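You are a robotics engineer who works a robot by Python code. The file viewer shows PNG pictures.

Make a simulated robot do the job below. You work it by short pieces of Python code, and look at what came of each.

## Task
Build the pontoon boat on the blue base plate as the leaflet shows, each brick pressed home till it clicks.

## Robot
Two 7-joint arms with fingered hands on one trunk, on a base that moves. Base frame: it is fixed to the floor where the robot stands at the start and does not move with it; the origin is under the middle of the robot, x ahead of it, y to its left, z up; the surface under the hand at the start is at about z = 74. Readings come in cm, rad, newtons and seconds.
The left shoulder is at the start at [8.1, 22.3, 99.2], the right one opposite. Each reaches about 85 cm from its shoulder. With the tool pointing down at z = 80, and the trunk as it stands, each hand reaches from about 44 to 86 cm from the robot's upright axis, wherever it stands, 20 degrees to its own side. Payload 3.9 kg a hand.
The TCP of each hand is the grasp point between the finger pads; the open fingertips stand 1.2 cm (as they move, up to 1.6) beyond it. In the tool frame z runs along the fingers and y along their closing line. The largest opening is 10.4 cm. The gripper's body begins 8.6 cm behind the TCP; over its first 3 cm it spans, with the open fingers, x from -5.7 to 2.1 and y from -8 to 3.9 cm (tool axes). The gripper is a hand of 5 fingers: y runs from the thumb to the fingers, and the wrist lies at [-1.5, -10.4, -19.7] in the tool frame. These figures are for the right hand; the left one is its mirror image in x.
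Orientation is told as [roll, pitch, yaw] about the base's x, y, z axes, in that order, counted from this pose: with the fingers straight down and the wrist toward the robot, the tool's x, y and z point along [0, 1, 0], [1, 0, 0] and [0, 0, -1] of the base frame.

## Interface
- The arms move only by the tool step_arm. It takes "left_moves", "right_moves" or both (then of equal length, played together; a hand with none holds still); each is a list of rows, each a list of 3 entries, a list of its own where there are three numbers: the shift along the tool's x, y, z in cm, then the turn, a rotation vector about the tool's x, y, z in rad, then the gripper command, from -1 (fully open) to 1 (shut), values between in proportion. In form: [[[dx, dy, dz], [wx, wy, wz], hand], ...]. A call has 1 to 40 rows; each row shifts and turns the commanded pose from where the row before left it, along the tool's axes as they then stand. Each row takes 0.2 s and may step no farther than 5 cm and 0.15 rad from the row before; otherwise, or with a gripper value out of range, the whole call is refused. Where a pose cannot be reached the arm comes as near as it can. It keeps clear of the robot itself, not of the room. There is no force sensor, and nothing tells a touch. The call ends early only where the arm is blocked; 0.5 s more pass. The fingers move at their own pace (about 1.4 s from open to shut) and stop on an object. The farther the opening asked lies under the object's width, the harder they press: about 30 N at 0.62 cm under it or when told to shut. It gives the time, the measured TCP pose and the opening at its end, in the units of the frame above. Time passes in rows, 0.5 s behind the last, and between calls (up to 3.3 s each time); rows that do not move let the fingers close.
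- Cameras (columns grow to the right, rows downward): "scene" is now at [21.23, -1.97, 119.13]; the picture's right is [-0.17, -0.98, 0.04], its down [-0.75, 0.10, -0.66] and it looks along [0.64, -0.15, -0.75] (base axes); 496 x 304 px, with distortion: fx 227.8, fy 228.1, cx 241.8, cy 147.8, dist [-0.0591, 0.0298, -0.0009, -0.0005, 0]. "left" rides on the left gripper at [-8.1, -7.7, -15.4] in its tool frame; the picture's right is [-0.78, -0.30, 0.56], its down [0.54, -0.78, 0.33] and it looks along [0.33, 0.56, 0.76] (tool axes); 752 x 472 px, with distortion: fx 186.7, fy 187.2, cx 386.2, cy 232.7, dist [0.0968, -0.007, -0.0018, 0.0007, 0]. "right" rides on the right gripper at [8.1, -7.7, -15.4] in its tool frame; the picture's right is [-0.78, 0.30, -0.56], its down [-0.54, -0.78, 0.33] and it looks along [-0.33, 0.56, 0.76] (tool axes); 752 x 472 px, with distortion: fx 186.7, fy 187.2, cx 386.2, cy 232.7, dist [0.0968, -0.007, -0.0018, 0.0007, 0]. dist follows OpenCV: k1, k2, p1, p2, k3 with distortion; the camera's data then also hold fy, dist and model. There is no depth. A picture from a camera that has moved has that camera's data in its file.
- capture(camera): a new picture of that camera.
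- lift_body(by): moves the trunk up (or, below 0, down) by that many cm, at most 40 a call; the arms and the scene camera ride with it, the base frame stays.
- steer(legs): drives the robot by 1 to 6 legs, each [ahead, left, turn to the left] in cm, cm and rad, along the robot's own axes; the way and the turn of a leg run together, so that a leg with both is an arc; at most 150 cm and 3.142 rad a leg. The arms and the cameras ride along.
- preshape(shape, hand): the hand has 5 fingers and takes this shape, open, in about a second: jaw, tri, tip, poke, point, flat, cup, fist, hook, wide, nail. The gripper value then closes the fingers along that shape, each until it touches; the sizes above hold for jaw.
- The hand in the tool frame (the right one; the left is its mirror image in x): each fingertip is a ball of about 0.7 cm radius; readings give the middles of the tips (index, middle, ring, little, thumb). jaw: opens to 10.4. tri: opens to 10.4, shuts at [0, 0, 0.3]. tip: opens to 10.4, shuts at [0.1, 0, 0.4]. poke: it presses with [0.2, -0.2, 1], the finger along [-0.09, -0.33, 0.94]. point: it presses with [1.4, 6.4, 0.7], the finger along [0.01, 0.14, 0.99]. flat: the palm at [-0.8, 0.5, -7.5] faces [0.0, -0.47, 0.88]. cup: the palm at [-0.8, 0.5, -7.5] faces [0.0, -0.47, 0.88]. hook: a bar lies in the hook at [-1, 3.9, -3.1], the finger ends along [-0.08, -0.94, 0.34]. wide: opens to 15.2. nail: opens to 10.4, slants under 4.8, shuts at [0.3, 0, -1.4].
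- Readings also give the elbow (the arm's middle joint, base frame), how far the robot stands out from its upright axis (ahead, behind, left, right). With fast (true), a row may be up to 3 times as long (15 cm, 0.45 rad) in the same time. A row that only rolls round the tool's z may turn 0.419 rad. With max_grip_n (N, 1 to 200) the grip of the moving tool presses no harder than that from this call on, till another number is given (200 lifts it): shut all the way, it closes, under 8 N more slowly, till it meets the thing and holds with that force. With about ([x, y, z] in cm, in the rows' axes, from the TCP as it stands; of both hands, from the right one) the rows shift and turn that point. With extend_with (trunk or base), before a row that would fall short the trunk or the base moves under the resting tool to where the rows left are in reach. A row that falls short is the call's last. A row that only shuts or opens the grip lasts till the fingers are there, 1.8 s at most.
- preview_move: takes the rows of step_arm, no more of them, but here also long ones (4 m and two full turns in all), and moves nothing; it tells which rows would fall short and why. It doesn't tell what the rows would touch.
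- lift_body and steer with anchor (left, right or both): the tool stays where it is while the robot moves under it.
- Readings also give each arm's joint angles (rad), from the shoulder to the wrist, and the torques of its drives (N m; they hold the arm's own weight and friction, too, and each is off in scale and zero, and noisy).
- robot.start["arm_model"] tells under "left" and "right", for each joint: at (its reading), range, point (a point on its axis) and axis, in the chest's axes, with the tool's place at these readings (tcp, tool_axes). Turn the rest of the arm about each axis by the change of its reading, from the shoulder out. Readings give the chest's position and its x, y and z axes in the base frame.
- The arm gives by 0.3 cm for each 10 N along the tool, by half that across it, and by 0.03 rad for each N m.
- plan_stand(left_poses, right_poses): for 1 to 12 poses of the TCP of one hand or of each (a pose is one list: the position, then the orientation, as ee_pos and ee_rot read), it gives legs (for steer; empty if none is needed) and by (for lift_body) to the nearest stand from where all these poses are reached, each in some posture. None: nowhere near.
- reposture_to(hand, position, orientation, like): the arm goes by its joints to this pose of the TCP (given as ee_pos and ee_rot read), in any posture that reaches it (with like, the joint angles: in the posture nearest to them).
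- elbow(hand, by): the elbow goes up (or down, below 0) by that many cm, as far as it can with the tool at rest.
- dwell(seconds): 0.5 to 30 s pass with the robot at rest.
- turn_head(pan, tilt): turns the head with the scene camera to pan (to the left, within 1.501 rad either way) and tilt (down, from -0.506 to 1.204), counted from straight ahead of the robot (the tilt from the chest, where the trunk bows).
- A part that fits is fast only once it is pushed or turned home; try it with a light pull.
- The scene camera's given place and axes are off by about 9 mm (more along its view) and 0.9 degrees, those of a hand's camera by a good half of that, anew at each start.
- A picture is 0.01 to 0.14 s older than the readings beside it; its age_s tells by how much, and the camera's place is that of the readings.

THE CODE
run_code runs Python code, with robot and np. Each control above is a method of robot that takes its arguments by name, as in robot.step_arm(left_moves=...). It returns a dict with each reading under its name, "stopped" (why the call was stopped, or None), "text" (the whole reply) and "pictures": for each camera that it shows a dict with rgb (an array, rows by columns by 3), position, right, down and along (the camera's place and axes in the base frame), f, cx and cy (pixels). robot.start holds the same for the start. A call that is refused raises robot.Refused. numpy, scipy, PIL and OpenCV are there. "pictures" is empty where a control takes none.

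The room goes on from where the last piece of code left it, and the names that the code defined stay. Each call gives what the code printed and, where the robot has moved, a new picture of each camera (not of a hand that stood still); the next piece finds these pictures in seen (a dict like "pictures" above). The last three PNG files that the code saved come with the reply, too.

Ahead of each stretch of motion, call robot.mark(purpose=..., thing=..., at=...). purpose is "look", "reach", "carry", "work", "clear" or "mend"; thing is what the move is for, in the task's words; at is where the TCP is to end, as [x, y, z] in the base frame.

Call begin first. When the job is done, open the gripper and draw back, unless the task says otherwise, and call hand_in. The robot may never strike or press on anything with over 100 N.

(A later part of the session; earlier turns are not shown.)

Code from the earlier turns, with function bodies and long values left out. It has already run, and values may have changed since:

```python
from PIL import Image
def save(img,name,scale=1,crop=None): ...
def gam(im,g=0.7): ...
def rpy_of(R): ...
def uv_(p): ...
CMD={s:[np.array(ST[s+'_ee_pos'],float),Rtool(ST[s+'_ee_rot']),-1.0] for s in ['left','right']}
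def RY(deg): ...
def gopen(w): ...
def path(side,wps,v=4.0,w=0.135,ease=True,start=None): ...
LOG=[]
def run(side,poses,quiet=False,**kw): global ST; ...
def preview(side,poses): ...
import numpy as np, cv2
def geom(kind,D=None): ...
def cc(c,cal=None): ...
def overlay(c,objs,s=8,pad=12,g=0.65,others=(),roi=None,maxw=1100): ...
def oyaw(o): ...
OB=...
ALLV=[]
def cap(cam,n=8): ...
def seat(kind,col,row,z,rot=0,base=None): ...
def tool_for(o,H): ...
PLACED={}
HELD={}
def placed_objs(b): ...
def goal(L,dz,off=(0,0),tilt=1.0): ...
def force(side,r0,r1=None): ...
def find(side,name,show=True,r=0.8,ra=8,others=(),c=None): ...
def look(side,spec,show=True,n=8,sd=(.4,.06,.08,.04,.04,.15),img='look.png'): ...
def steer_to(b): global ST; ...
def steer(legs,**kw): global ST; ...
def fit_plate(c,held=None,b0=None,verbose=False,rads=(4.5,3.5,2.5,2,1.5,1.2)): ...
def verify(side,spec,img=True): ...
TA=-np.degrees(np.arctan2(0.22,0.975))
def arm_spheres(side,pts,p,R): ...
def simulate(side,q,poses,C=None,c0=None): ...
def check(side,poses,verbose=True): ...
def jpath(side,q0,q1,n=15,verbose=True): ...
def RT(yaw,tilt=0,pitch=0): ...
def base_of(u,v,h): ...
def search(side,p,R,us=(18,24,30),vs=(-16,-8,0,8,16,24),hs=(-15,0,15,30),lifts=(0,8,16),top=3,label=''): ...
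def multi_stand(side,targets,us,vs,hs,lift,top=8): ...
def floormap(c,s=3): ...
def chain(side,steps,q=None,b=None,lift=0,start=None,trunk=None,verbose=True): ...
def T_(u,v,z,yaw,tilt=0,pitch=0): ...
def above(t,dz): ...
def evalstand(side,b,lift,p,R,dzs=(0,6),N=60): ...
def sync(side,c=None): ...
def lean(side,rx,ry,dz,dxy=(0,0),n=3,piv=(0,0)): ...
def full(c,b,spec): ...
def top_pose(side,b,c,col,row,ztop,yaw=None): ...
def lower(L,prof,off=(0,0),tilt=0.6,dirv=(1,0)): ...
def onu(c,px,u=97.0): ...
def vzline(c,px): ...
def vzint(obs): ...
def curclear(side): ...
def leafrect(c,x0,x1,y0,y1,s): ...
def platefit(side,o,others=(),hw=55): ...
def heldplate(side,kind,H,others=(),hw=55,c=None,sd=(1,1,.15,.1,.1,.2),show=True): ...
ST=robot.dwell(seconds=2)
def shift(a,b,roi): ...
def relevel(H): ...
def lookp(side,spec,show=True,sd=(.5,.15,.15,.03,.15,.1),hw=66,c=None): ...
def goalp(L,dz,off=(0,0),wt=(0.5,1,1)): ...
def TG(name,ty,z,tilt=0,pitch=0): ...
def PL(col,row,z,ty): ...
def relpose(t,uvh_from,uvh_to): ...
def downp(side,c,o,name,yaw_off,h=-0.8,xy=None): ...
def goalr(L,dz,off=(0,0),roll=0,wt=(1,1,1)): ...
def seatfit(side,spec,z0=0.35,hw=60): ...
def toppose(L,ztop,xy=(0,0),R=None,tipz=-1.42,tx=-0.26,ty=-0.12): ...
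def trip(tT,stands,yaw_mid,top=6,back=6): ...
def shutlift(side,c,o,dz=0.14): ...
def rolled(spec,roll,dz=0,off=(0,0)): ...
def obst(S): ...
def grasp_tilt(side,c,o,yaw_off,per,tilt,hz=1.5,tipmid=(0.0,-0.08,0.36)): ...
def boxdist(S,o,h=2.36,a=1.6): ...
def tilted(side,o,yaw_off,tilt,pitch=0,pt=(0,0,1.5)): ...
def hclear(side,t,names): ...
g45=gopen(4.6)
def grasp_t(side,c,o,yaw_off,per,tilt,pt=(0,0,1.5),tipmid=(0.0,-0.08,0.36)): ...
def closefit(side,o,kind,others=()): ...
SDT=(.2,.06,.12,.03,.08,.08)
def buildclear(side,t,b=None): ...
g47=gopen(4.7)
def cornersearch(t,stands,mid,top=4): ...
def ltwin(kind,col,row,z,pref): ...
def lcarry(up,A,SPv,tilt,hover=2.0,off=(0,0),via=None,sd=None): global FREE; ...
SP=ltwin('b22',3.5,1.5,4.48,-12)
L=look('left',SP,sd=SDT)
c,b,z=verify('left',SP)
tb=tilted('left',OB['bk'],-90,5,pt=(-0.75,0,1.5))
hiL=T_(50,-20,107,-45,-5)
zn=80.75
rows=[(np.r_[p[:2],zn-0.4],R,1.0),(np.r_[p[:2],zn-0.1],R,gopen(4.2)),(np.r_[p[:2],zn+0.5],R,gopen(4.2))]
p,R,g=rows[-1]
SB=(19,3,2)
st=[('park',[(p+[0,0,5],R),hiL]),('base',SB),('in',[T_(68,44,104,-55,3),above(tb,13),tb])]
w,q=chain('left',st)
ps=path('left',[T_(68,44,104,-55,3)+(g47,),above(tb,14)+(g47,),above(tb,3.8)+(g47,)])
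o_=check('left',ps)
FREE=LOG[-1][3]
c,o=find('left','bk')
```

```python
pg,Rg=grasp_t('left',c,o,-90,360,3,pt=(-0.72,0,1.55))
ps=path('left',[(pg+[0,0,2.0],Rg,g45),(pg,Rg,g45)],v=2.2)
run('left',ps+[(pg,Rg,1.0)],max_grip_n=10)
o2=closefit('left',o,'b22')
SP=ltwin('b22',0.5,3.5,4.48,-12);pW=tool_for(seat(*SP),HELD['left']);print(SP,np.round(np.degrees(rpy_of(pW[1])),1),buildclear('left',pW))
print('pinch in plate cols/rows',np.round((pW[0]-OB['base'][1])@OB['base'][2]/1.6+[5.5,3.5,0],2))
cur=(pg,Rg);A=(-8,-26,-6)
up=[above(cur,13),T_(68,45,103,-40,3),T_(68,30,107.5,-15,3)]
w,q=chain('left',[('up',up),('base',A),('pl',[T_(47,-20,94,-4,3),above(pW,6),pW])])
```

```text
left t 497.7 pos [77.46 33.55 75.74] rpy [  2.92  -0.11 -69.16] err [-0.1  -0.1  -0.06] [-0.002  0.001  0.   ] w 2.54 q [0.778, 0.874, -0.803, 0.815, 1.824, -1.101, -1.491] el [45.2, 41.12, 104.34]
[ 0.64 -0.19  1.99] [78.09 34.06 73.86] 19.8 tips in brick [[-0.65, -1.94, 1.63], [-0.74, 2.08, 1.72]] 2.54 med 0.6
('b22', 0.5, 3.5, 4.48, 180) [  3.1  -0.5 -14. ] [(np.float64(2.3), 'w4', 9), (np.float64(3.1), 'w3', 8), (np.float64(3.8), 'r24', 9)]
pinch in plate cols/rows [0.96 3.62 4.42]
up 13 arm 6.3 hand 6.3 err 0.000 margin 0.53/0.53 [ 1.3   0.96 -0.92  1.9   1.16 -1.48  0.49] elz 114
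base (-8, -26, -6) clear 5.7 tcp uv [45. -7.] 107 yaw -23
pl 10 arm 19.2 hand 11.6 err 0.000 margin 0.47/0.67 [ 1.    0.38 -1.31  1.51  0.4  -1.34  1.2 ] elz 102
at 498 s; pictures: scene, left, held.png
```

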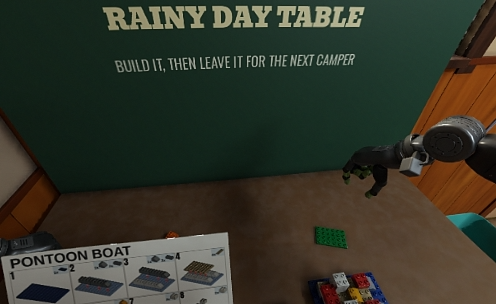

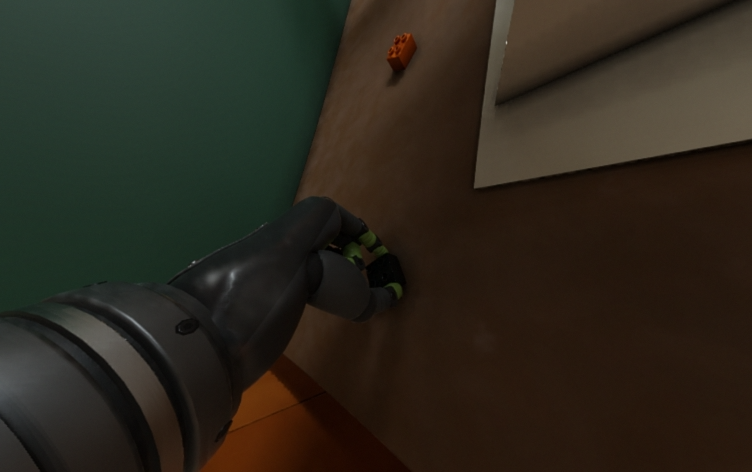

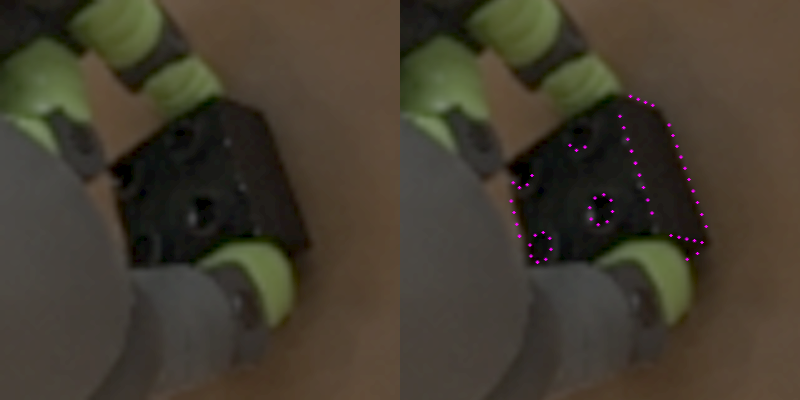

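```python
robot.mark(purpose='carry',thing='black 2x2 brick',at=[float(x) for x in np.round(pW[0],1)])
L=lcarry(up,A,SP,3,hover=2.4,via=T_(47,-20,94,-4,3))
```

```text
left t 500.8 pos [ 72.99  14.18 107.52] rpy [  2.98  -0.06 -27.62] err [ 0.02 -0.12  0.02] [-0.001 -0.001  0.002] w 2.41 q [1.311, 0.977, -0.941, 1.909, 1.169, -1.452, 0.499] el [48.73, 42.69, 114.45]
steer stopped: None base [-13.63 -23.94] -18.6 uv [ -8.  -26.3]
left t 503.7 pos [ 41.96 -16.24 107.57] rpy [  3.04  -0.11 -35.98] err [-0.02  0.17  0.07] [-0.001 -0.002 -0.002] w 2.41 q [1.311, 0.977, -0.939, 1.909, 1.171, -1.452, 0.497] el [22.07, 15.54, 114.89]
right t 503.7 pos [ 14.82 -74.1  100.52] rpy [0.   0.06 7.85] err [-0.17 -0.1   1.52] [-0.     0.001 -0.009] w 4.18 q [0.969, 1.491, -0.874, 1.927, 1.585, -1.007, -0.058] el [-25.76, -77.74, 117.82]
in hand [ 0.65 -0.2   2.03] [ 0.1  0.6 53.5] 2.3
clear arm 19.6 hand 11.7 | end arm 19.6 hand 18.8 | ikerr 0.000 margin 0.48 q end [ 1.05  0.4  -1.3   1.55  0.45 -1.39  1.19] elbow z 103
left t 506.9 pos [ 40.99 -33.97  83.68] rpy [  3.04   0.06 -14.04] err [0.03 0.05 0.25] [ 0.001  0.001 -0.001] w 2.41 q [1.04, 0.403, -1.29, 1.557, 0.445, -1.388, 1.189] el [24.18, -1.25, 103.17]
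offset [ 0.012 -0.053  2.712] deg [-0.37 -0.1  -0.13] | if centred z=2.66 [-0.02 -0.03] | in hand [ 0.68 -0.19  2.01] med 1.2 | plate [ 38.89 -40.89  73.95] -104.68 4.1 | camTCP [ 40.85 -33.97  83.76] | tips [[0.04, 1.75, 0.34], [0.88, -0.31, -5.83], [0.03, -2.27, 0.22]]
at 507 s; pictures: scene, right, left, look.png
```

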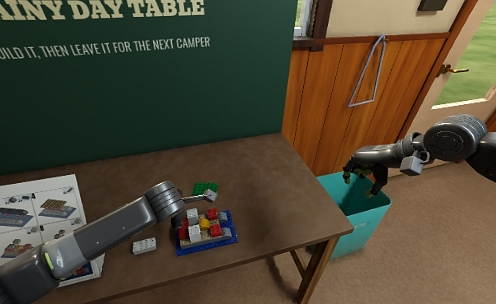

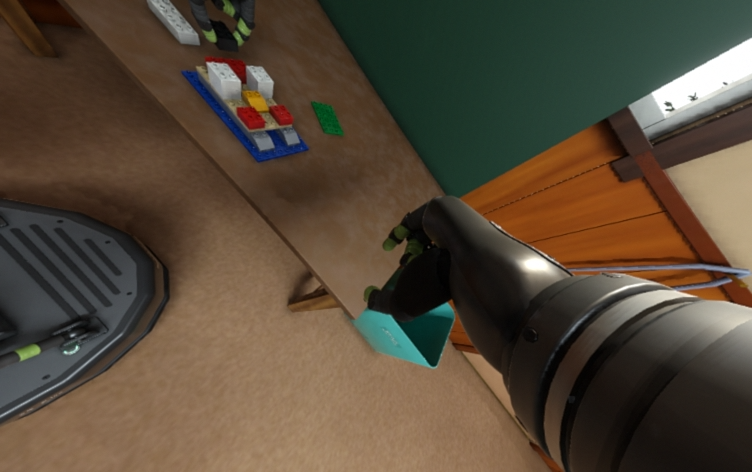

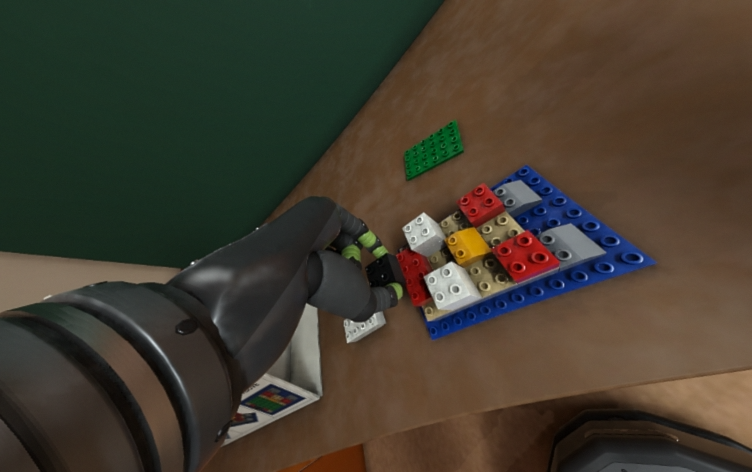

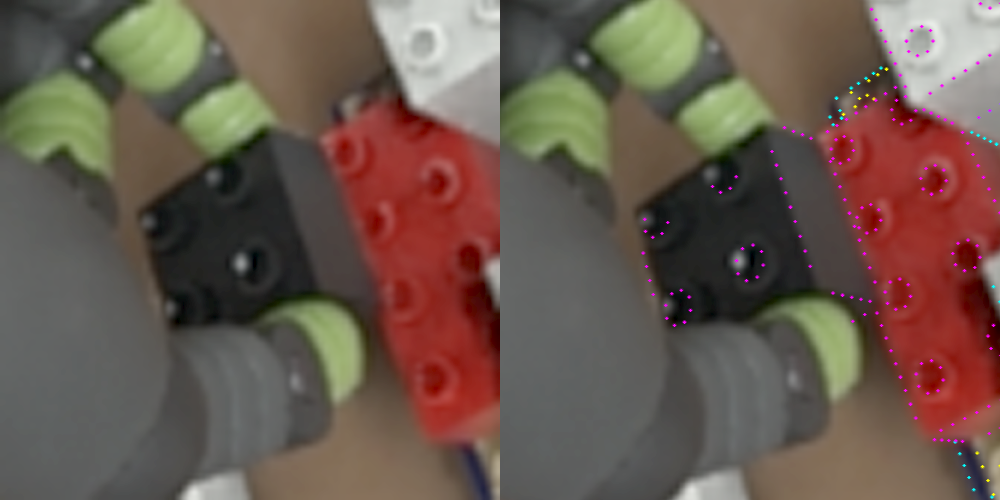

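```python
find('left','gr',c=L['c'],show=False)
run('left',[goal(L,z,tilt=0.6)+(1.0,) for z in (1.9,1.1,0.7,0.45,0.25)],max_grip_n=10)
print(force('left',FREE)[0]);L=look('left',SP,sd=SDT)
```

```text
gr [ 56.31 -48.22  73.95] 57.5 med 2.6 rms 0.37
left t 508.2 pos [ 41.06 -33.9   81.25] rpy [  3.04   0.06 -14.04] err [0.05 0.12 0.28] [ 0.001  0.005 -0.003] w 2.41 q [1.004, 0.391, -1.302, 1.51, 0.41, -1.335, 1.196] el [23.27, -1.32, 102.11]
[-0.4 -0.2 -2.1]
offset [-0.127  0.045  0.231] deg [-0.48  1.24 -0.25] | if centred z=0.39 [-0.02 -0.03] | in hand [ 0.79 -0.18  2.02] med 1.1 | plate [ 38.85 -40.77  73.9 ] -104.76 4.2 | camTCP [ 40.93 -33.84  81.23] | tips [[0.04, 1.75, 0.34], [0.88, -0.31, -5.83], [0.14, -2.29, 0.34]]
at 508 s; pictures: scene, left, look.png
```

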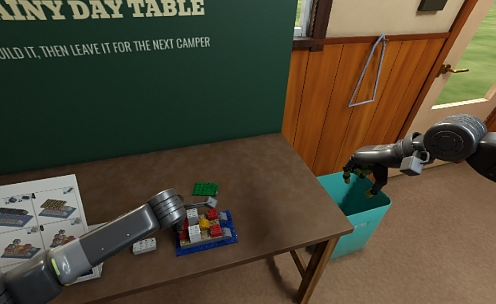

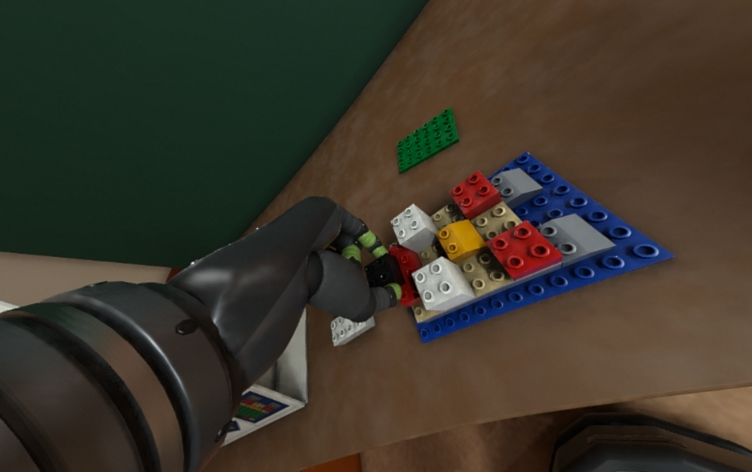

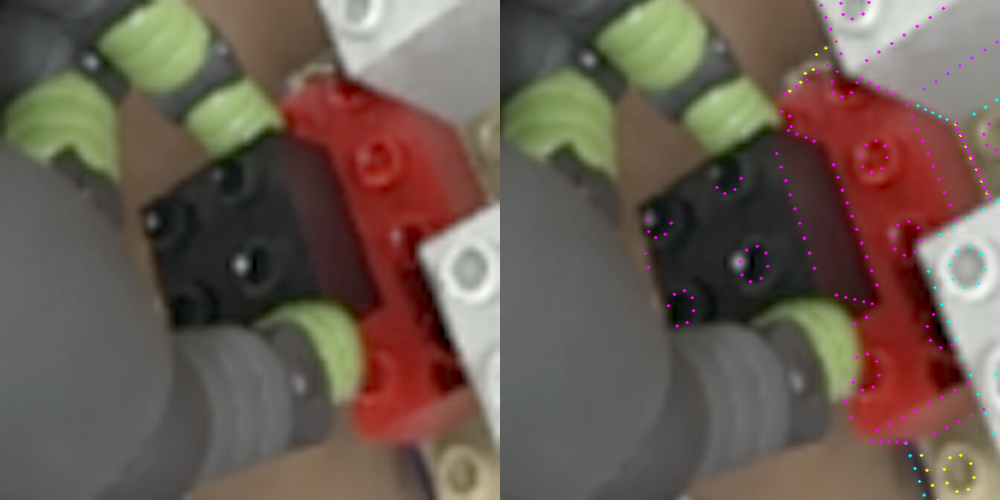

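```python
robot.mark(purpose='work',thing='black 2x2 brick',at=[float(x) for x in np.round(CMD['left'][0]-[0,0,0.3],1)])
p,R,g=CMD['left']
run('left',[(p-[0,0,z],R,1) for z in (0.3,0.65,1.0,1.3)],max_grip_n=18)
c,b,z=verify('left',SP);full(c,b,SP)
```

```text
left t 509.4 pos [ 40.99 -33.91  80.67] rpy [  2.81  -0.69 -13.75] err [-0.02  0.11  1.  ] [-0.006 -0.007  0.002] w 2.39 q [0.993, 0.386, -1.302, 1.497, 0.391, -1.321, 1.201] el [23.05, -1.47, 101.99]
F [  1.8  -3.1 -17.2] z (array([0.038]), np.float64(1.3)) z,tilt (array([0.021, 0.007, 0.028]), np.float64(1.3)) in hand [ 0.66 -0.23  1.82] tips [[0.04, 1.75, 0.34], [0.88, -0.31, -5.83], [0.13, -2.24, 0.29]] plate [ 39.02 -40.85  73.89] -104.55
  free fit [-0.05  -0.012 -0.024] [-0.23  1.23  0.28] corner z (LN,LF,RN,RF) [ 0.02  0.   -0.05 -0.06] cost 0.236
at 509 s; pictures: scene, left, look.png
```

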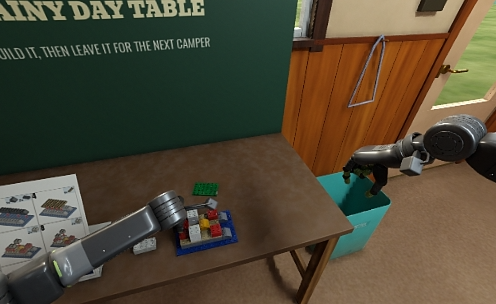

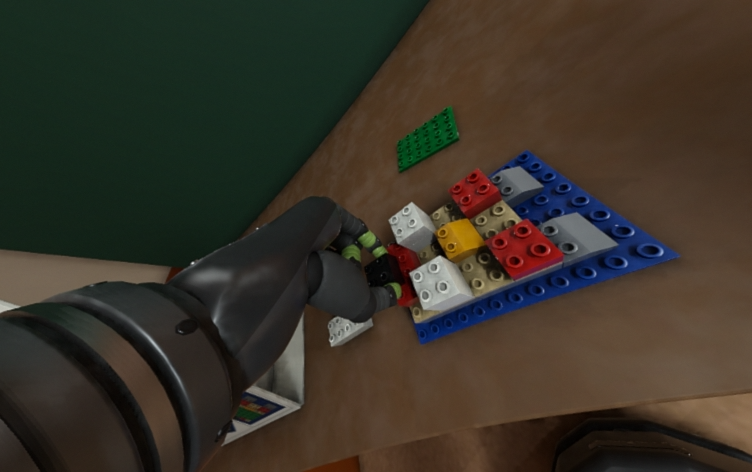

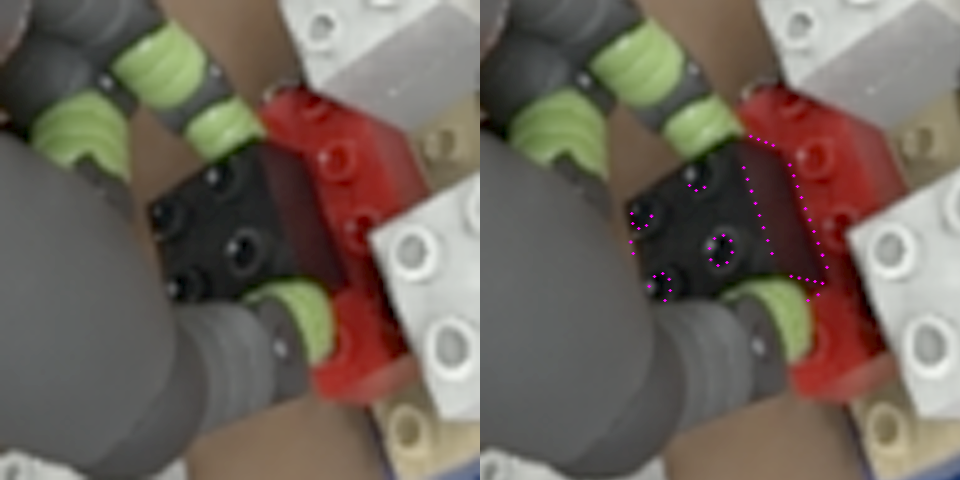

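```python
PLACED['bk']=SP;OB.pop('bk')
og=OB['gr'];print(uv_(og[1]),oyaw(og)-TA,geom('p46')['a'],geom('p46')['b'])
tg_=(og[1]+[0,0,1.2],RY(oyaw(og)-90));sg=seat('p46',3.5,3.5,6.40,90);pg_=(sg[1]+[0,0,1.2],RY(oyaw(OB['base'])))
print(buildclear('left',tg_),buildclear('left',pg_))
p,R,g=CMD['left']
for s in [(2,-30,-12),(4,-34,-10),(6,-30,-15),(6,-36,-6),(0,-34,-15)]:
    print(s);chain('left',[('up',[(p+[0,0,6],R),T_(50,-27,95,-10)]),('base',s),('pick',[above(tg_,8),tg_]),('pl',[above(tg_,10),above(pg_,5),pg_])])
```

```text
[ 65.5117175  -34.62481341] 70.20247832552212 4.785000000000001 3.185
[(np.float64(7.8), 'w4', 2), (np.float64(8.6), 'r1', 8), (np.float64(8.8), 't1', 8)] [(np.float64(3.6), 'w4', 4), (np.float64(3.8), 'bk', 8), (np.float64(3.9), 'w3', 9)]
(2, -30, -12)
up 6 arm 19.4 hand 18.7 err 0.000 margin 0.57/0.58 [ 1.22  0.37 -1.17  1.53  0.67 -1.43  0.96] elz 108
base (2, -30, -12) clear 13.6 tcp uv [ 60. -37.] 95 yaw -16
pick 7 arm 11.8 hand 25.0 err 0.000 margin 0.64/0.65 [ 1.01  0.25 -1.25  0.96  0.59 -0.85  0.74] elz 102
pl 15 arm 9.4 hand 14.2 err 0.000 margin 0.68/0.83 [ 0.98  0.76 -1.26  1.68  1.51 -0.95 -0.66] elz 105
(4, -34, -10)
up 6 arm 19.4 hand 18.7 err 0.000 margin 0.57/0.58 [ 1.22  0.37 -1.17  1.53  0.67 -1.43  0.96] elz 108
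base (4, -34, -10) clear 13.5 tcp uv [ 62. -39.] 95 yaw -14
pick 7 arm 11.3 hand 25.0 err 0.000 margin 0.64/0.76 [ 0.97  0.35 -1.25  1.13  0.58 -0.87  0.76] elz 101
pl 15 arm 9.9 hand 14.2 err 0.000 margin 0.65/0.75 [ 0.97  0.85 -1.28  1.76  1.55 -0.93 -0.71] elz 106
(6, -30, -15)
up 6 arm 19.4 hand 18.7 err 0.000 margin 0.57/0.58 [ 1.22  0.37 -1.17  1.53  0.67 -1.43  0.96] elz 108
base (6, -30, -15) clear 9.9 tcp uv [ 63. -40.] 95 yaw -19
pick 7 arm 7.6 hand 25.0 err 0.000 margin 0.62/0.81 [ 0.94  0.41 -1.26  1.25  0.49 -0.96  0.92] elz 101
pl 15 arm 7.0 hand 14.2 err 0.000 margin 0.53/0.63 [ 0.98  0.89 -1.34  1.88  1.42 -0.85 -0.5 ] elz 107
(6, -36, -6)
up 6 arm 19.4 hand 18.7 err 0.000 margin 0.57/0.58 [ 1.22  0.37 -1.17  1.53  0.67 -1.43  0.96] elz 108
base (6, -36, -6) clear 13.3 tcp uv [ 64. -37.] 95 yaw -10
pick 7 arm 11.3 hand 25.0 err 0.000 margin 0.64/0.75 [ 0.96  0.35 -1.28  1.19  0.57 -0.88  0.75] elz 101
pl 15 arm 10.1 hand 14.2 err 0.000 margin 0.62/0.73 [ 0.98  0.84 -1.3   1.78  1.56 -0.94 -0.74] elz 106
(0, -34, -15)
up 6 arm 19.4 hand 18.7 err 0.000 margin 0.57/0.58 [ 1.22  0.37 -1.17  1.53  0.67 -1.43  0.96] elz 108
base (0, -34, -15) clear 16.4 tcp uv [ 57. -44.] 95 yaw -19
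pick 8 arm 12.9 hand 25.0 err 0.000 margin 0.62/0.80 [ 0.99  0.4  -1.21  1.02  0.64 -0.82  0.68] elz 102
pl 15 arm 10.7 hand 14.2 err 0.000 margin 0.73/0.84 [ 0.93  0.9  -1.19  1.68  1.6  -0.95 -0.79] elz 106
at 509 s; pictures: none, as the robot has not moved
```

```python
import inspect
print(PLACED)
print(CMD['left'],CMD['right'])
print(ST['text'])
print({k:(v[0],np.round(v[1],2),round(oyaw(v),1)) for k,v in OB.items()})
```

```text
{'gA': ('b24', 2.5, 1.5, 0, 180), 'gC': ('b24', 6.5, 1.5, 0, 0), 's1': ('slope', 9.5, 1.5, 0, 0), 'gB': ('b24', 2.5, 5.5, 0, 180), 'gD': ('b24', 6.5, 5.5, 0, 0), 's2': ('slope', 9.5, 5.5, 0, 0), 't4': ('p26', 1.5, 3.5, 1.92, 90), 't2': ('p26', 3.5, 3.5, 1.92, 90), 't3': ('p26', 5.5, 3.5, 1.92, 90), 't1': ('p26', 7.5, 3.5, 1.92, 90), 'r24': ('b24', 1.5, 3.5, 2.56, 90), 'r1': ('b22', 7.5, 5.5, 2.56, 90), 'r2': ('b22', 7.5, 1.5, 2.56, 180), 'ye': ('slope', 5.5, 3.5, 2.56, 0), 'w1': ('b22', 3.5, 5.5, 2.56, 90), 'w2': ('b22', 3.5, 1.5, 2.56, 0), 'w4': ('b22', 3.5, 5.5, 4.48, 90), 'w3': ('b22', 3.5, 1.5, 4.48, 90), 'bk': ('b22', 0.5, 3.5, 4.48, 180)}
[array([ 41.00652029, -34.02409689,  79.67193805]), array([[ 0.23902377,  0.97087343,  0.01650515],
       [ 0.96954953, -0.23956197,  0.05083073],
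       [ 0.05330421,  0.00385281, -0.99857089]]), 1] [array([ 14.99463147, -73.99548473,  99.        ]), array([[-1.45423236e-01,  9.89369538e-01,  1.86753825e-18],
       [ 9.89369538e-01,  1.45423236e-01,  5.23338141e-19],
       [ 2.46191360e-19,  1.92379098e-18, -1.00000000e+00]]), 0.1923076923076923]
time_s: 509.4
left_ee_pos: [40.99, -33.91, 80.67]
left_ee_rot: [0.049, -0.012, -0.24]
left_grip_width: 2.39
left_shape: tip
left_fingertips: [[0.04, 1.75, 0.34], [0.88, -0.31, -5.83], [2.55, -0.49, -6.65], [3.71, -0.56, -7.07], [0.13, -2.24, 0.29]]
left_joint angles: [0.993, 0.386, -1.302, 1.497, 0.391, -1.321, 1.201]
left_joint torques: [7.87, 0.42, 1.82, 1.23, 0.48, 0.51, -0.14]
left_elbow: [23.05, -1.47, 101.99]
right_ee_pos: [14.64, -73.88, 100.65]
right_ee_rot: [0.0, 0.001, 0.137]
right_grip_width: 4.18
right_shape: tip
right_fingertips: [[-0.02, 2.79, 0.4], [-0.88, -0.37, -4.79], [-2.44, -0.61, -5.59], [-3.53, -0.87, -6.14], [0.02, -2.95, 0.25]]
right_joint angles: [0.967, 1.491, -0.874, 1.927, 1.581, -1.007, -0.056]
right_joint torques: [8.67, 6.31, 6.72, -0.38, 0.12, 1.19, -0.06]
right_elbow: [-25.76, -77.74, 117.82]
left joints allow a turn about the tool's z of: [2.094, -1.571]
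trunk travel left (down, up): [-30.6, 8.5]
robot x, y, heading: [-13.64, -23.93, -0.325]
stands out: [59.3, 36.5, 40.0, 61.5]
chest position: [-15.78, -23.28, 119.57]
chest axes: [[0.9468, -0.3208, -0.0264], [0.3209, 0.9471, 0.0014], [0.0246, -0.0098, 0.9996]]
head pan, tilt: [-0.182, 0.606]
{'base': ('base', array([ 39.02, -40.85,  73.96]), np.float64(-104.6)), 'gr': ('p46', array([ 56.31, -48.22,  73.95]), np.float64(57.5)), 'lg': ('b24', array([ 42.76, -22.17,  74.33]), np.float64(-101.8))}
at 509 s; pictures: none, as the robot has not moved
```

```python
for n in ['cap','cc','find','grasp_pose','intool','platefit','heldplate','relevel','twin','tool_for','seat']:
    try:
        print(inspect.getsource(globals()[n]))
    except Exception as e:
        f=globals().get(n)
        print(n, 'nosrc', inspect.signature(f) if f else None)
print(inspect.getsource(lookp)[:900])
print(geom('p46').keys())
```

```text
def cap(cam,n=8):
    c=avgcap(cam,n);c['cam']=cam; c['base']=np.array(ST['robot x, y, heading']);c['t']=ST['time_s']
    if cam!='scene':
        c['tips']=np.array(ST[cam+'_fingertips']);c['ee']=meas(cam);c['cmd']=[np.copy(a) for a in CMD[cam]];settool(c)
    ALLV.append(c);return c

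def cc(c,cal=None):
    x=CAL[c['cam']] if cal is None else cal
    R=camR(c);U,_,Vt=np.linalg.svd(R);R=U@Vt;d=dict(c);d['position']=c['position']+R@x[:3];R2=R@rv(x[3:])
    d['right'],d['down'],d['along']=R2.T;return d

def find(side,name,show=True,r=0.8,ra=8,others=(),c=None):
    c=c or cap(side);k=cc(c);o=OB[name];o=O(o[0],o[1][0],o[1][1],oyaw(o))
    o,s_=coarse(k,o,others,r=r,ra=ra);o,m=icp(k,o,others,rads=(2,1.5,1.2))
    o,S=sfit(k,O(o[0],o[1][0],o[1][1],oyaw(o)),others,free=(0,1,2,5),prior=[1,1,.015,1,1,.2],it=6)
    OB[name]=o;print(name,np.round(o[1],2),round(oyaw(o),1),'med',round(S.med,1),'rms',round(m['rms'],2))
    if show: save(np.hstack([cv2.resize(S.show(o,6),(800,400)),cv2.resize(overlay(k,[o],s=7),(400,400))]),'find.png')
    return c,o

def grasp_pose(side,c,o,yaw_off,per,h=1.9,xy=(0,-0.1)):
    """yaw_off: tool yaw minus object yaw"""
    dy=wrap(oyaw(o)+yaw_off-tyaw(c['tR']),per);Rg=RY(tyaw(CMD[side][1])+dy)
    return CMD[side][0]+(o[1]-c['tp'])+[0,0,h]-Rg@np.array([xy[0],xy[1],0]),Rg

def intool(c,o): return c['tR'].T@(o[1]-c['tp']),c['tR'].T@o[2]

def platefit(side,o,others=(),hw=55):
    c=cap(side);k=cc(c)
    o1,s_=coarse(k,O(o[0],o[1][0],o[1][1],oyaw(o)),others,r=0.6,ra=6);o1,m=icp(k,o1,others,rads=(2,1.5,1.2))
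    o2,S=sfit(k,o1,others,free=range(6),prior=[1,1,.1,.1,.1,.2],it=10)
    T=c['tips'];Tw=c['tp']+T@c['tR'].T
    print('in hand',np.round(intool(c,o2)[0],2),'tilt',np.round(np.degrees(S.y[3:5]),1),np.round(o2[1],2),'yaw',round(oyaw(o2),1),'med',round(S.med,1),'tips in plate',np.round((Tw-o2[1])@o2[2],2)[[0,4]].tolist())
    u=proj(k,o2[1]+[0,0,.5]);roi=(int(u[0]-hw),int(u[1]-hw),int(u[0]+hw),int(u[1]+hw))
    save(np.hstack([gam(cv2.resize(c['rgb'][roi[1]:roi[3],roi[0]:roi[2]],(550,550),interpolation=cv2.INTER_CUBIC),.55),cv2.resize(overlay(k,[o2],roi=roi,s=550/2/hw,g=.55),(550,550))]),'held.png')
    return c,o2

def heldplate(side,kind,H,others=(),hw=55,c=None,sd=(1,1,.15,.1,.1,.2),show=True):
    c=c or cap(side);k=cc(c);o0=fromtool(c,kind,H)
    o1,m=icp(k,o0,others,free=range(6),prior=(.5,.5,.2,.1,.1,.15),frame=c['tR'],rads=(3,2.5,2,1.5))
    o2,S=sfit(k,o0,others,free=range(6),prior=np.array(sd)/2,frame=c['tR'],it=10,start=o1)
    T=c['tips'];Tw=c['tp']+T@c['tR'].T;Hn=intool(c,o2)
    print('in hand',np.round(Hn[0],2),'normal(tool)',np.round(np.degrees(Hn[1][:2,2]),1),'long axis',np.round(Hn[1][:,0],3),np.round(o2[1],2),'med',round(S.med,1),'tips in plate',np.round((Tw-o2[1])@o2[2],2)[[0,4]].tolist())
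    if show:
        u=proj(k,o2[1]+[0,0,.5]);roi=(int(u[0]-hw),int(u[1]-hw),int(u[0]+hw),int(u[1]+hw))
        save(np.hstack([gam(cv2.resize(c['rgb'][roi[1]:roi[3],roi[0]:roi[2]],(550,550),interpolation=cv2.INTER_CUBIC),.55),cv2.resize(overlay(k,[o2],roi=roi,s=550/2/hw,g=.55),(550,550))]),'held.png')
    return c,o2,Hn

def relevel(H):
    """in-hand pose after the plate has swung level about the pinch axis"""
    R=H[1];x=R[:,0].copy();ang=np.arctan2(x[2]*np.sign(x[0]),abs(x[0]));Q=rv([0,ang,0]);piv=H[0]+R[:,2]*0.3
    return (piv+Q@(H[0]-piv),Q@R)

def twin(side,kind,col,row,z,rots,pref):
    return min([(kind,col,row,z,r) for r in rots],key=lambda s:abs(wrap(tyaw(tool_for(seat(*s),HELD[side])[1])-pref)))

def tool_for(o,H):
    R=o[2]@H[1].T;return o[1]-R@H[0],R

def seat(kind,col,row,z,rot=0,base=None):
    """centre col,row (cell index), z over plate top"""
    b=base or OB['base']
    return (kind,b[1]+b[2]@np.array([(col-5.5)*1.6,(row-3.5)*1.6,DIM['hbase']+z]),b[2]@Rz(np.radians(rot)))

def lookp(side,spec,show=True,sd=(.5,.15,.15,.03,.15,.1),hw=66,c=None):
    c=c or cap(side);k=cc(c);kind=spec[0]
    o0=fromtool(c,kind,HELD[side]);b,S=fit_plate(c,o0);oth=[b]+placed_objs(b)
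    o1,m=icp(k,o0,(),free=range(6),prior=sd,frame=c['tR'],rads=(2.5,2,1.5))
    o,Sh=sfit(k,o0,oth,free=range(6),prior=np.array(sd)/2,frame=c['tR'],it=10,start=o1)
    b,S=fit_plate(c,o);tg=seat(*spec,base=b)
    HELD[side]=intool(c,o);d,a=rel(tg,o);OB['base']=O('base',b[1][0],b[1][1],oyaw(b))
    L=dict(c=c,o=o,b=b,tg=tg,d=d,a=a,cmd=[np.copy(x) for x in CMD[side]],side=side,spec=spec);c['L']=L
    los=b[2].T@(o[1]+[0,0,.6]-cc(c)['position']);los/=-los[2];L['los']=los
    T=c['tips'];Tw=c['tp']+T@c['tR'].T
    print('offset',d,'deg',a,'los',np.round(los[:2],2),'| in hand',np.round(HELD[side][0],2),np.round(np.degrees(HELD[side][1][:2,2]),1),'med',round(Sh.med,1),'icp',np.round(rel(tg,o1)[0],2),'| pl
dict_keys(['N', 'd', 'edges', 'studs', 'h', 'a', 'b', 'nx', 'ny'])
at 509 s; pictures: none, as the robot has not moved
```

```python
cs=cap('scene');cl=cap('left')
save(gam(cs['rgb'],.8),'scene.png',2);save(gam(cl['rgb'],.7),'left.png',1.5)
import glob;print(sorted(glob.glob('*.png')))
```

```text
['a.png', 'b.png', 'c.png', 'find.png', 'held.png', 'l.png', 'leaf.png', 'left.png', 'look.png', 'right.png', 'scene.png']
at 509 s; pictures: scene.png, left.png
```

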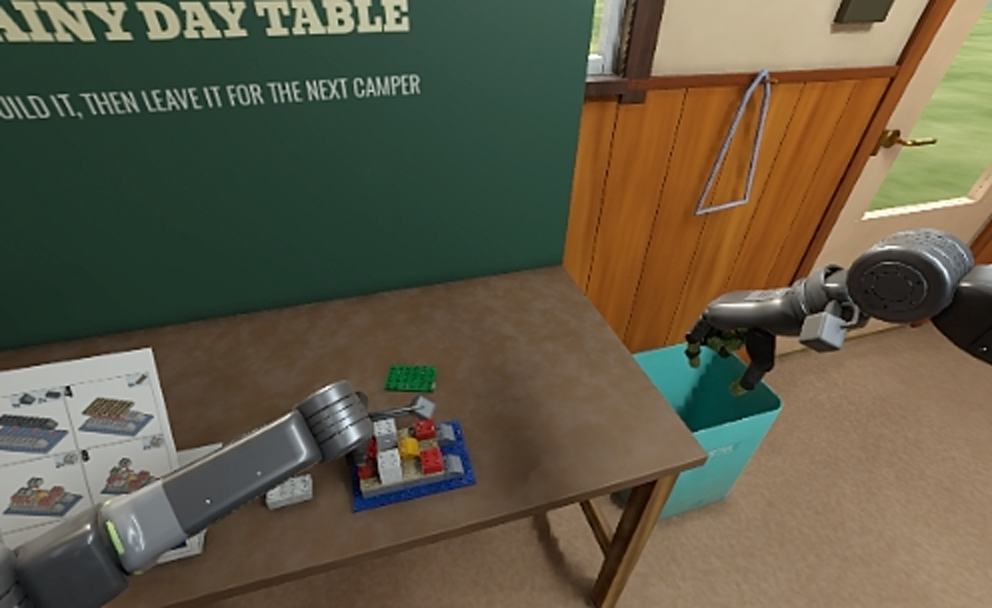

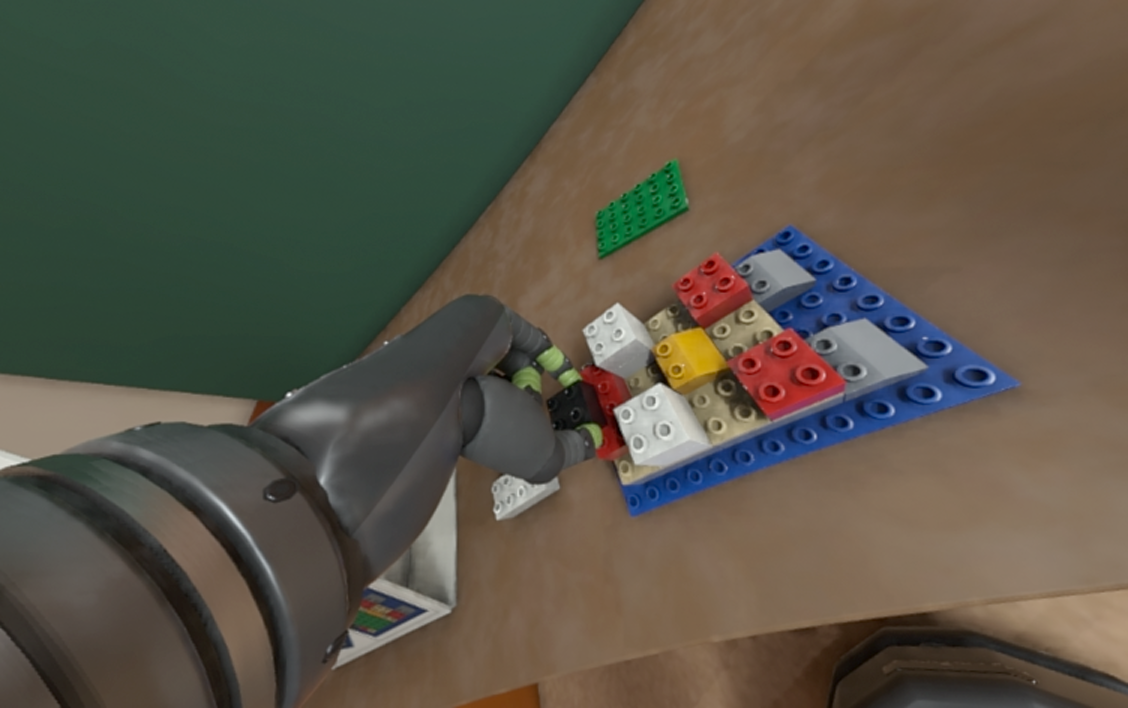

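```python
import os;print(os.getcwd())
im=np.array(Image.open('leaf.png'));print(im.shape);save(im,'a.png')
```

```text
/workdir/runs/start0
(750, 1130, 3)
at 509 s; pictures: a.png
```

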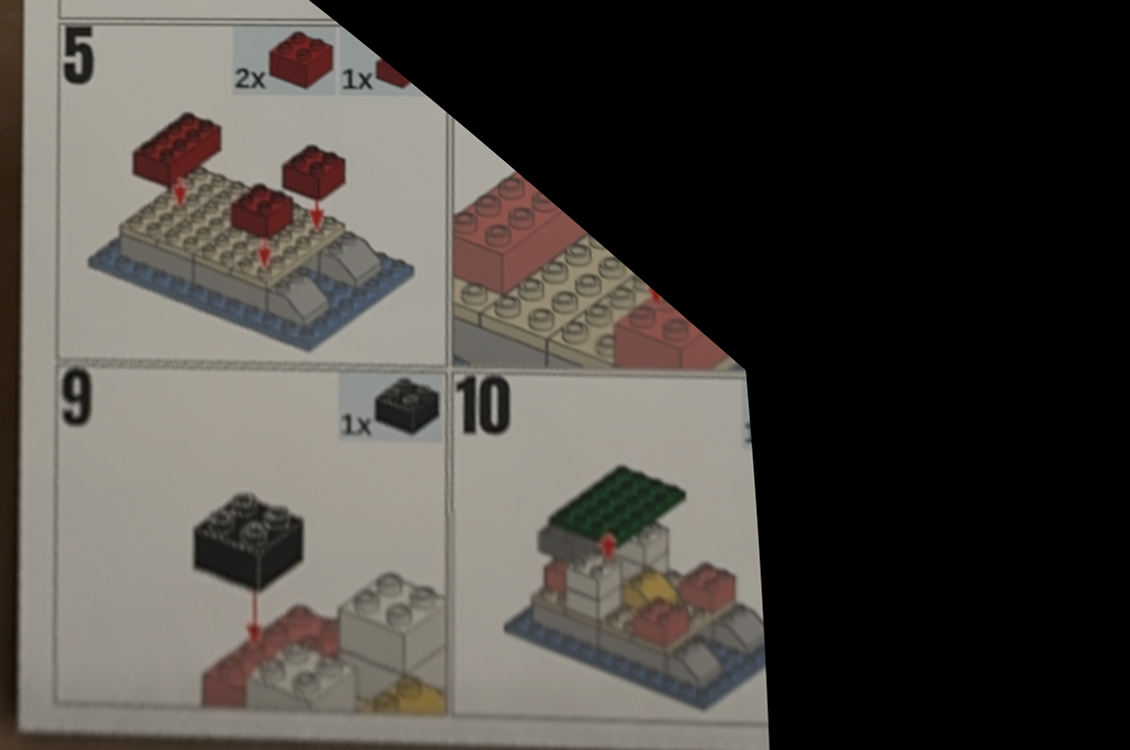

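```python
side='left'
p,R,g=CMD[side];zn=80.45
gr=OB['gr'];yg=oyaw(gr)-90
pickT=(gr[1]+[0,0,1.2],RT(yg,0,-1.5))
spec=('p46',3.5,3.5,6.40,90);tg=seat(*spec)
plT=(tg[1]+[0,0,1.2],RT(oyaw(OB['base']),0,-1.5))
print(pickT[0],yg,plT[0],oyaw(OB['base']))
chain('left',[('up',[(np.r_[p[:2],zn+6],R),T_(50,-27,95,-10)]),('base',(4,-34,-10)),('hover',[above(pickT,3.5)]),('pick',[pickT]),('lift',[above(pickT,4),above(pickT,11),above(plT,3)]),('place',[plT])])
print(buildclear('left',plT))
# fingertips of the tri shape in earlier readings
for s_,p_,R_,r in LOG:
    if r[s_+'_shape'] in('tri','jaw') and r[s_+'_grip_width']>5: print(s_,r['time_s'],r[s_+'_shape'],r[s_+'_grip_width'],r[s_+'_fingertips'])
```

```text
[ 56.3113692  -48.21878424  75.14790173] -32.51285866337263 [ 39.82688532 -37.75614939  82.2       ] -104.55222613965624
up 6 arm 19.4 hand 18.7 err 0.000 margin 0.55/0.58 [ 1.22  0.36 -1.17  1.53  0.67 -1.43  0.95] elz 108
base (4, -34, -10) clear 13.5 tcp uv [ 62. -39.] 95 yaw -14
hover 6 arm 11.2 hand 24.9 err 0.000 margin 0.63/0.80 [ 1.01  0.4  -1.25  1.24  0.58 -0.94  0.79] elz 102
pick 1 arm 11.3 hand 25.0 err 0.000 margin 0.77/0.77 [ 0.97  0.37 -1.27  1.15  0.55 -0.85  0.79] elz 101
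lift 14 arm 9.2 hand 14.2 err 0.000 margin 0.71/0.71 [ 1.    0.88 -1.25  1.8   1.59 -0.96 -0.69] elz 107
place 1 arm 9.7 hand 13.7 err 0.000 margin 0.76/0.76 [ 0.96  0.86 -1.26  1.76  1.57 -0.91 -0.74] elz 106
[(np.float64(3.6), 'w4', 4), (np.float64(3.7), 'bk', 8), (np.float64(3.9), 'w3', 9)]
right 8.2 tri 5.93 [[0.83, 3.63, 0.33], [-0.87, 3.7, 0.34], [-2.52, -0.69, -5.51], [-3.62, -0.81, -6.11], [-0.03, -3.89, 0.23]]
right 81.3 tri 5.79 [[0.91, 3.49, 0.33], [-0.9, 3.52, 0.39], [-2.46, -0.69, -5.71], [-3.49, -0.78, -6.25], [-0.02, -3.83, 0.3]]
right 85.5 tri 5.49 [[0.87, 3.4, 0.36], [-0.88, 3.55, 0.46], [-2.41, -0.4, -6.6], [-3.69, -0.63, -7.03], [-0.02, -3.83, 0.3]]
right 86.5 tri 5.5 [[0.87, 3.4, 0.36], [-0.88, 3.55, 0.46], [-2.41, -0.4, -6.6], [-3.69, -0.63, -7.03], [-0.02, -3.83, 0.3]]
right 87.8 tri 5.11 [[0.87, 3.4, 0.36], [-0.88, 3.42, 0.26], [-2.41, -0.4, -6.6], [-3.69, -0.63, -7.03], [-0.02, -3.83, 0.3]]
right 91.4 tri 7.51 [[0.82, 4.47, 0.41], [-0.92, 4.52, 0.41], [-2.54, -0.74, -5.46], [-3.65, -0.82, -6.2], [-0.02, -4.74, 0.28]]
left 99.8 tri 5.3 [[-0.79, 3.38, 0.4], [0.91, 3.27, 0.37], [2.47, -0.68, -5.48], [3.61, -0.78, -6.2], [-0.01, -3.42, 0.34]]
left 125.6 tri 7.86 [[-0.91, 4.6, 0.41], [0.75, 4.57, 0.44], [2.53, -0.72, -5.62], [3.54, -0.84, -6.23], [0.04, -4.7, 0.32]]
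left 169.1 tri 5.55 [[-0.89, 3.52, 0.42], [0.86, 3.39, 0.41], [2.44, -0.74, -5.48], [3.58, -0.76, -6.18], [0.03, -3.59, 0.32]]
right 316.0 tri 8.23 [[0.91, 4.82, 0.44], [-0.96, 4.76, 0.37], [-2.5, -0.71, -5.57], [-3.6, -0.81, -6.22], [-0.01, -4.91, 0.33]]
right 318.5 tri 6.04 [[0.9, 3.51, 0.37], [-0.9, 3.48, 0.41], [-2.52, -0.75, -5.64], [-3.6, -0.81, -6.22], [0.03, -3.97, 0.29]]
right 321.8 tri 5.54 [[0.92, 3.4, 0.34], [-0.81, 3.37, 0.38], [-2.53, -0.53, -6.52], [-3.71, -0.59, -7.0], [0.01, -3.87, 0.3]]
right 323.8 tri 5.52 [[0.92, 3.4, 0.34], [-0.9, 3.44, 0.3], [-2.44, -0.42, -6.63], [-3.64, -0.5, -7.03], [0.17, -3.9, 0.3]]
right 325.2 tri 5.14 [[0.79, 3.3, 0.34], [-0.85, 3.26, 0.25], [-2.44, -0.42, -6.63], [-3.64, -0.5, -7.03], [0.06, -3.87, 0.31]]
right 326.9 tri 7.85 [[0.9, 4.6, 0.4], [-0.89, 4.59, 0.4], [-2.5, -0.7, -5.46], [-3.65, -0.82, -6.23], [-0.01, -4.73, 0.3]]
at 509 s; pictures: none, as the robot has not moved
```

```python
side='left'
p,R,g=CMD[side];xy=p[:2]
up=T_(50,-27,95,-10)
robot.mark(purpose='clear',thing='black 2x2 brick',at=[float(v) for v in up[0]])
rows=[(np.r_[xy,zn-0.4],R,1),(np.r_[xy,zn-0.1],R,gopen(4.2)),(np.r_[xy,zn+0.5],R,gopen(4.2))]
rest=path(side,[(np.r_[xy,zn+6],R,gopen(4.2)),(up[0],up[1],gopen(6))],start=rows[-1],v=3.5)
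ps=rows+rest
if preview(side,ps):
    check(side,ps);run(side,ps,max_grip_n=10)
```

```text
9 rows: every row is in reach
clear arm 19.1 hand 18.7 | end arm 21.2 hand 21.8 | ikerr 0.000 margin 0.55 q end [ 1.22  0.36 -1.17  1.53  0.67 -1.43  0.95] elbow z 108
left t 511.6 pos [ 42.9  -37.31  95.29] rpy [ -0.06   0.11 -22.63] err [0.05 0.05 0.29] [-0.     0.002  0.001] w 6.03 q [1.222, 0.372, -1.164, 1.539, 0.672, -1.433, 0.958] el [26.54, -2.77, 108.43]
at 512 s; pictures: scene, left
```

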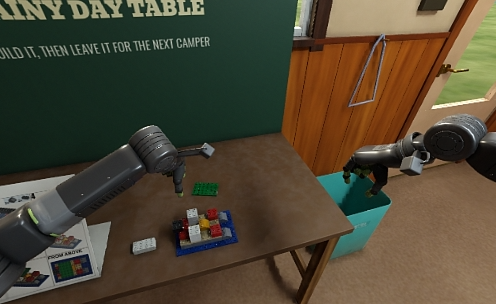

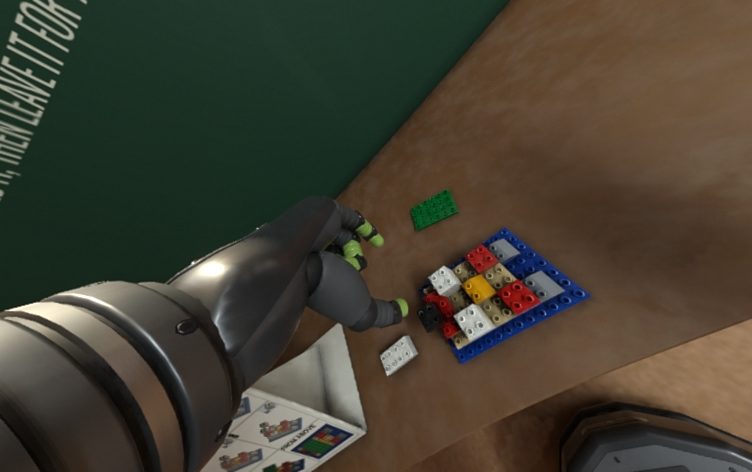

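```python
c=cap('left',12);cs=cap('scene',12)
b,S=fit_plate(c);print(np.round(b[1],2),oyaw(b))
A=gam(cv2.resize(c['rgb'][405:472,280:370],None,fx=7,fy=7,interpolation=cv2.INTER_CUBIC),.8)
B=gam(cv2.resize(cs['rgb'][235:302,20:110],None,fx=7,fy=7,interpolation=cv2.INTER_CUBIC),.8)
save(np.hstack([A,B]),'a.png')
save(overlay(cc(c),[b]+placed_objs(b),s=5),'b.png')
print([ (i,v['cam'],v['t']) for i,v in enumerate(ALLV[:25])])
```

```text
[ 38.85 -40.92  73.88] -104.36341528823935
[(0, 'right', 9.5), (1, 'right', 11.2), (2, 'right', 13.8), (3, 'scene', 13.8), (4, 'right', 13.8), (5, 'right', 14.8), (6, 'right', 15.5), (7, 'right', 16.4), (8, 'scene', 16.4), (9, 'right', 17.2), (10, 'right', 18.1), (11, 'right', 19.2), (12, 'right', 20.1), (13, 'right', 21.4), (14, 'right', 23.9), (15, 'right', 27.0), (16, 'right', 29.5), (17, 'right', 32.3), (18, 'right', 36.4), (19, 'right', 38.2), (20, 'right', 39.1), (21, 'right', 40.2), (22, 'scene', 40.2), (23, 'right', 40.8), (24, 'right', 44.6)]
at 512 s; pictures: a.png, b.png
```

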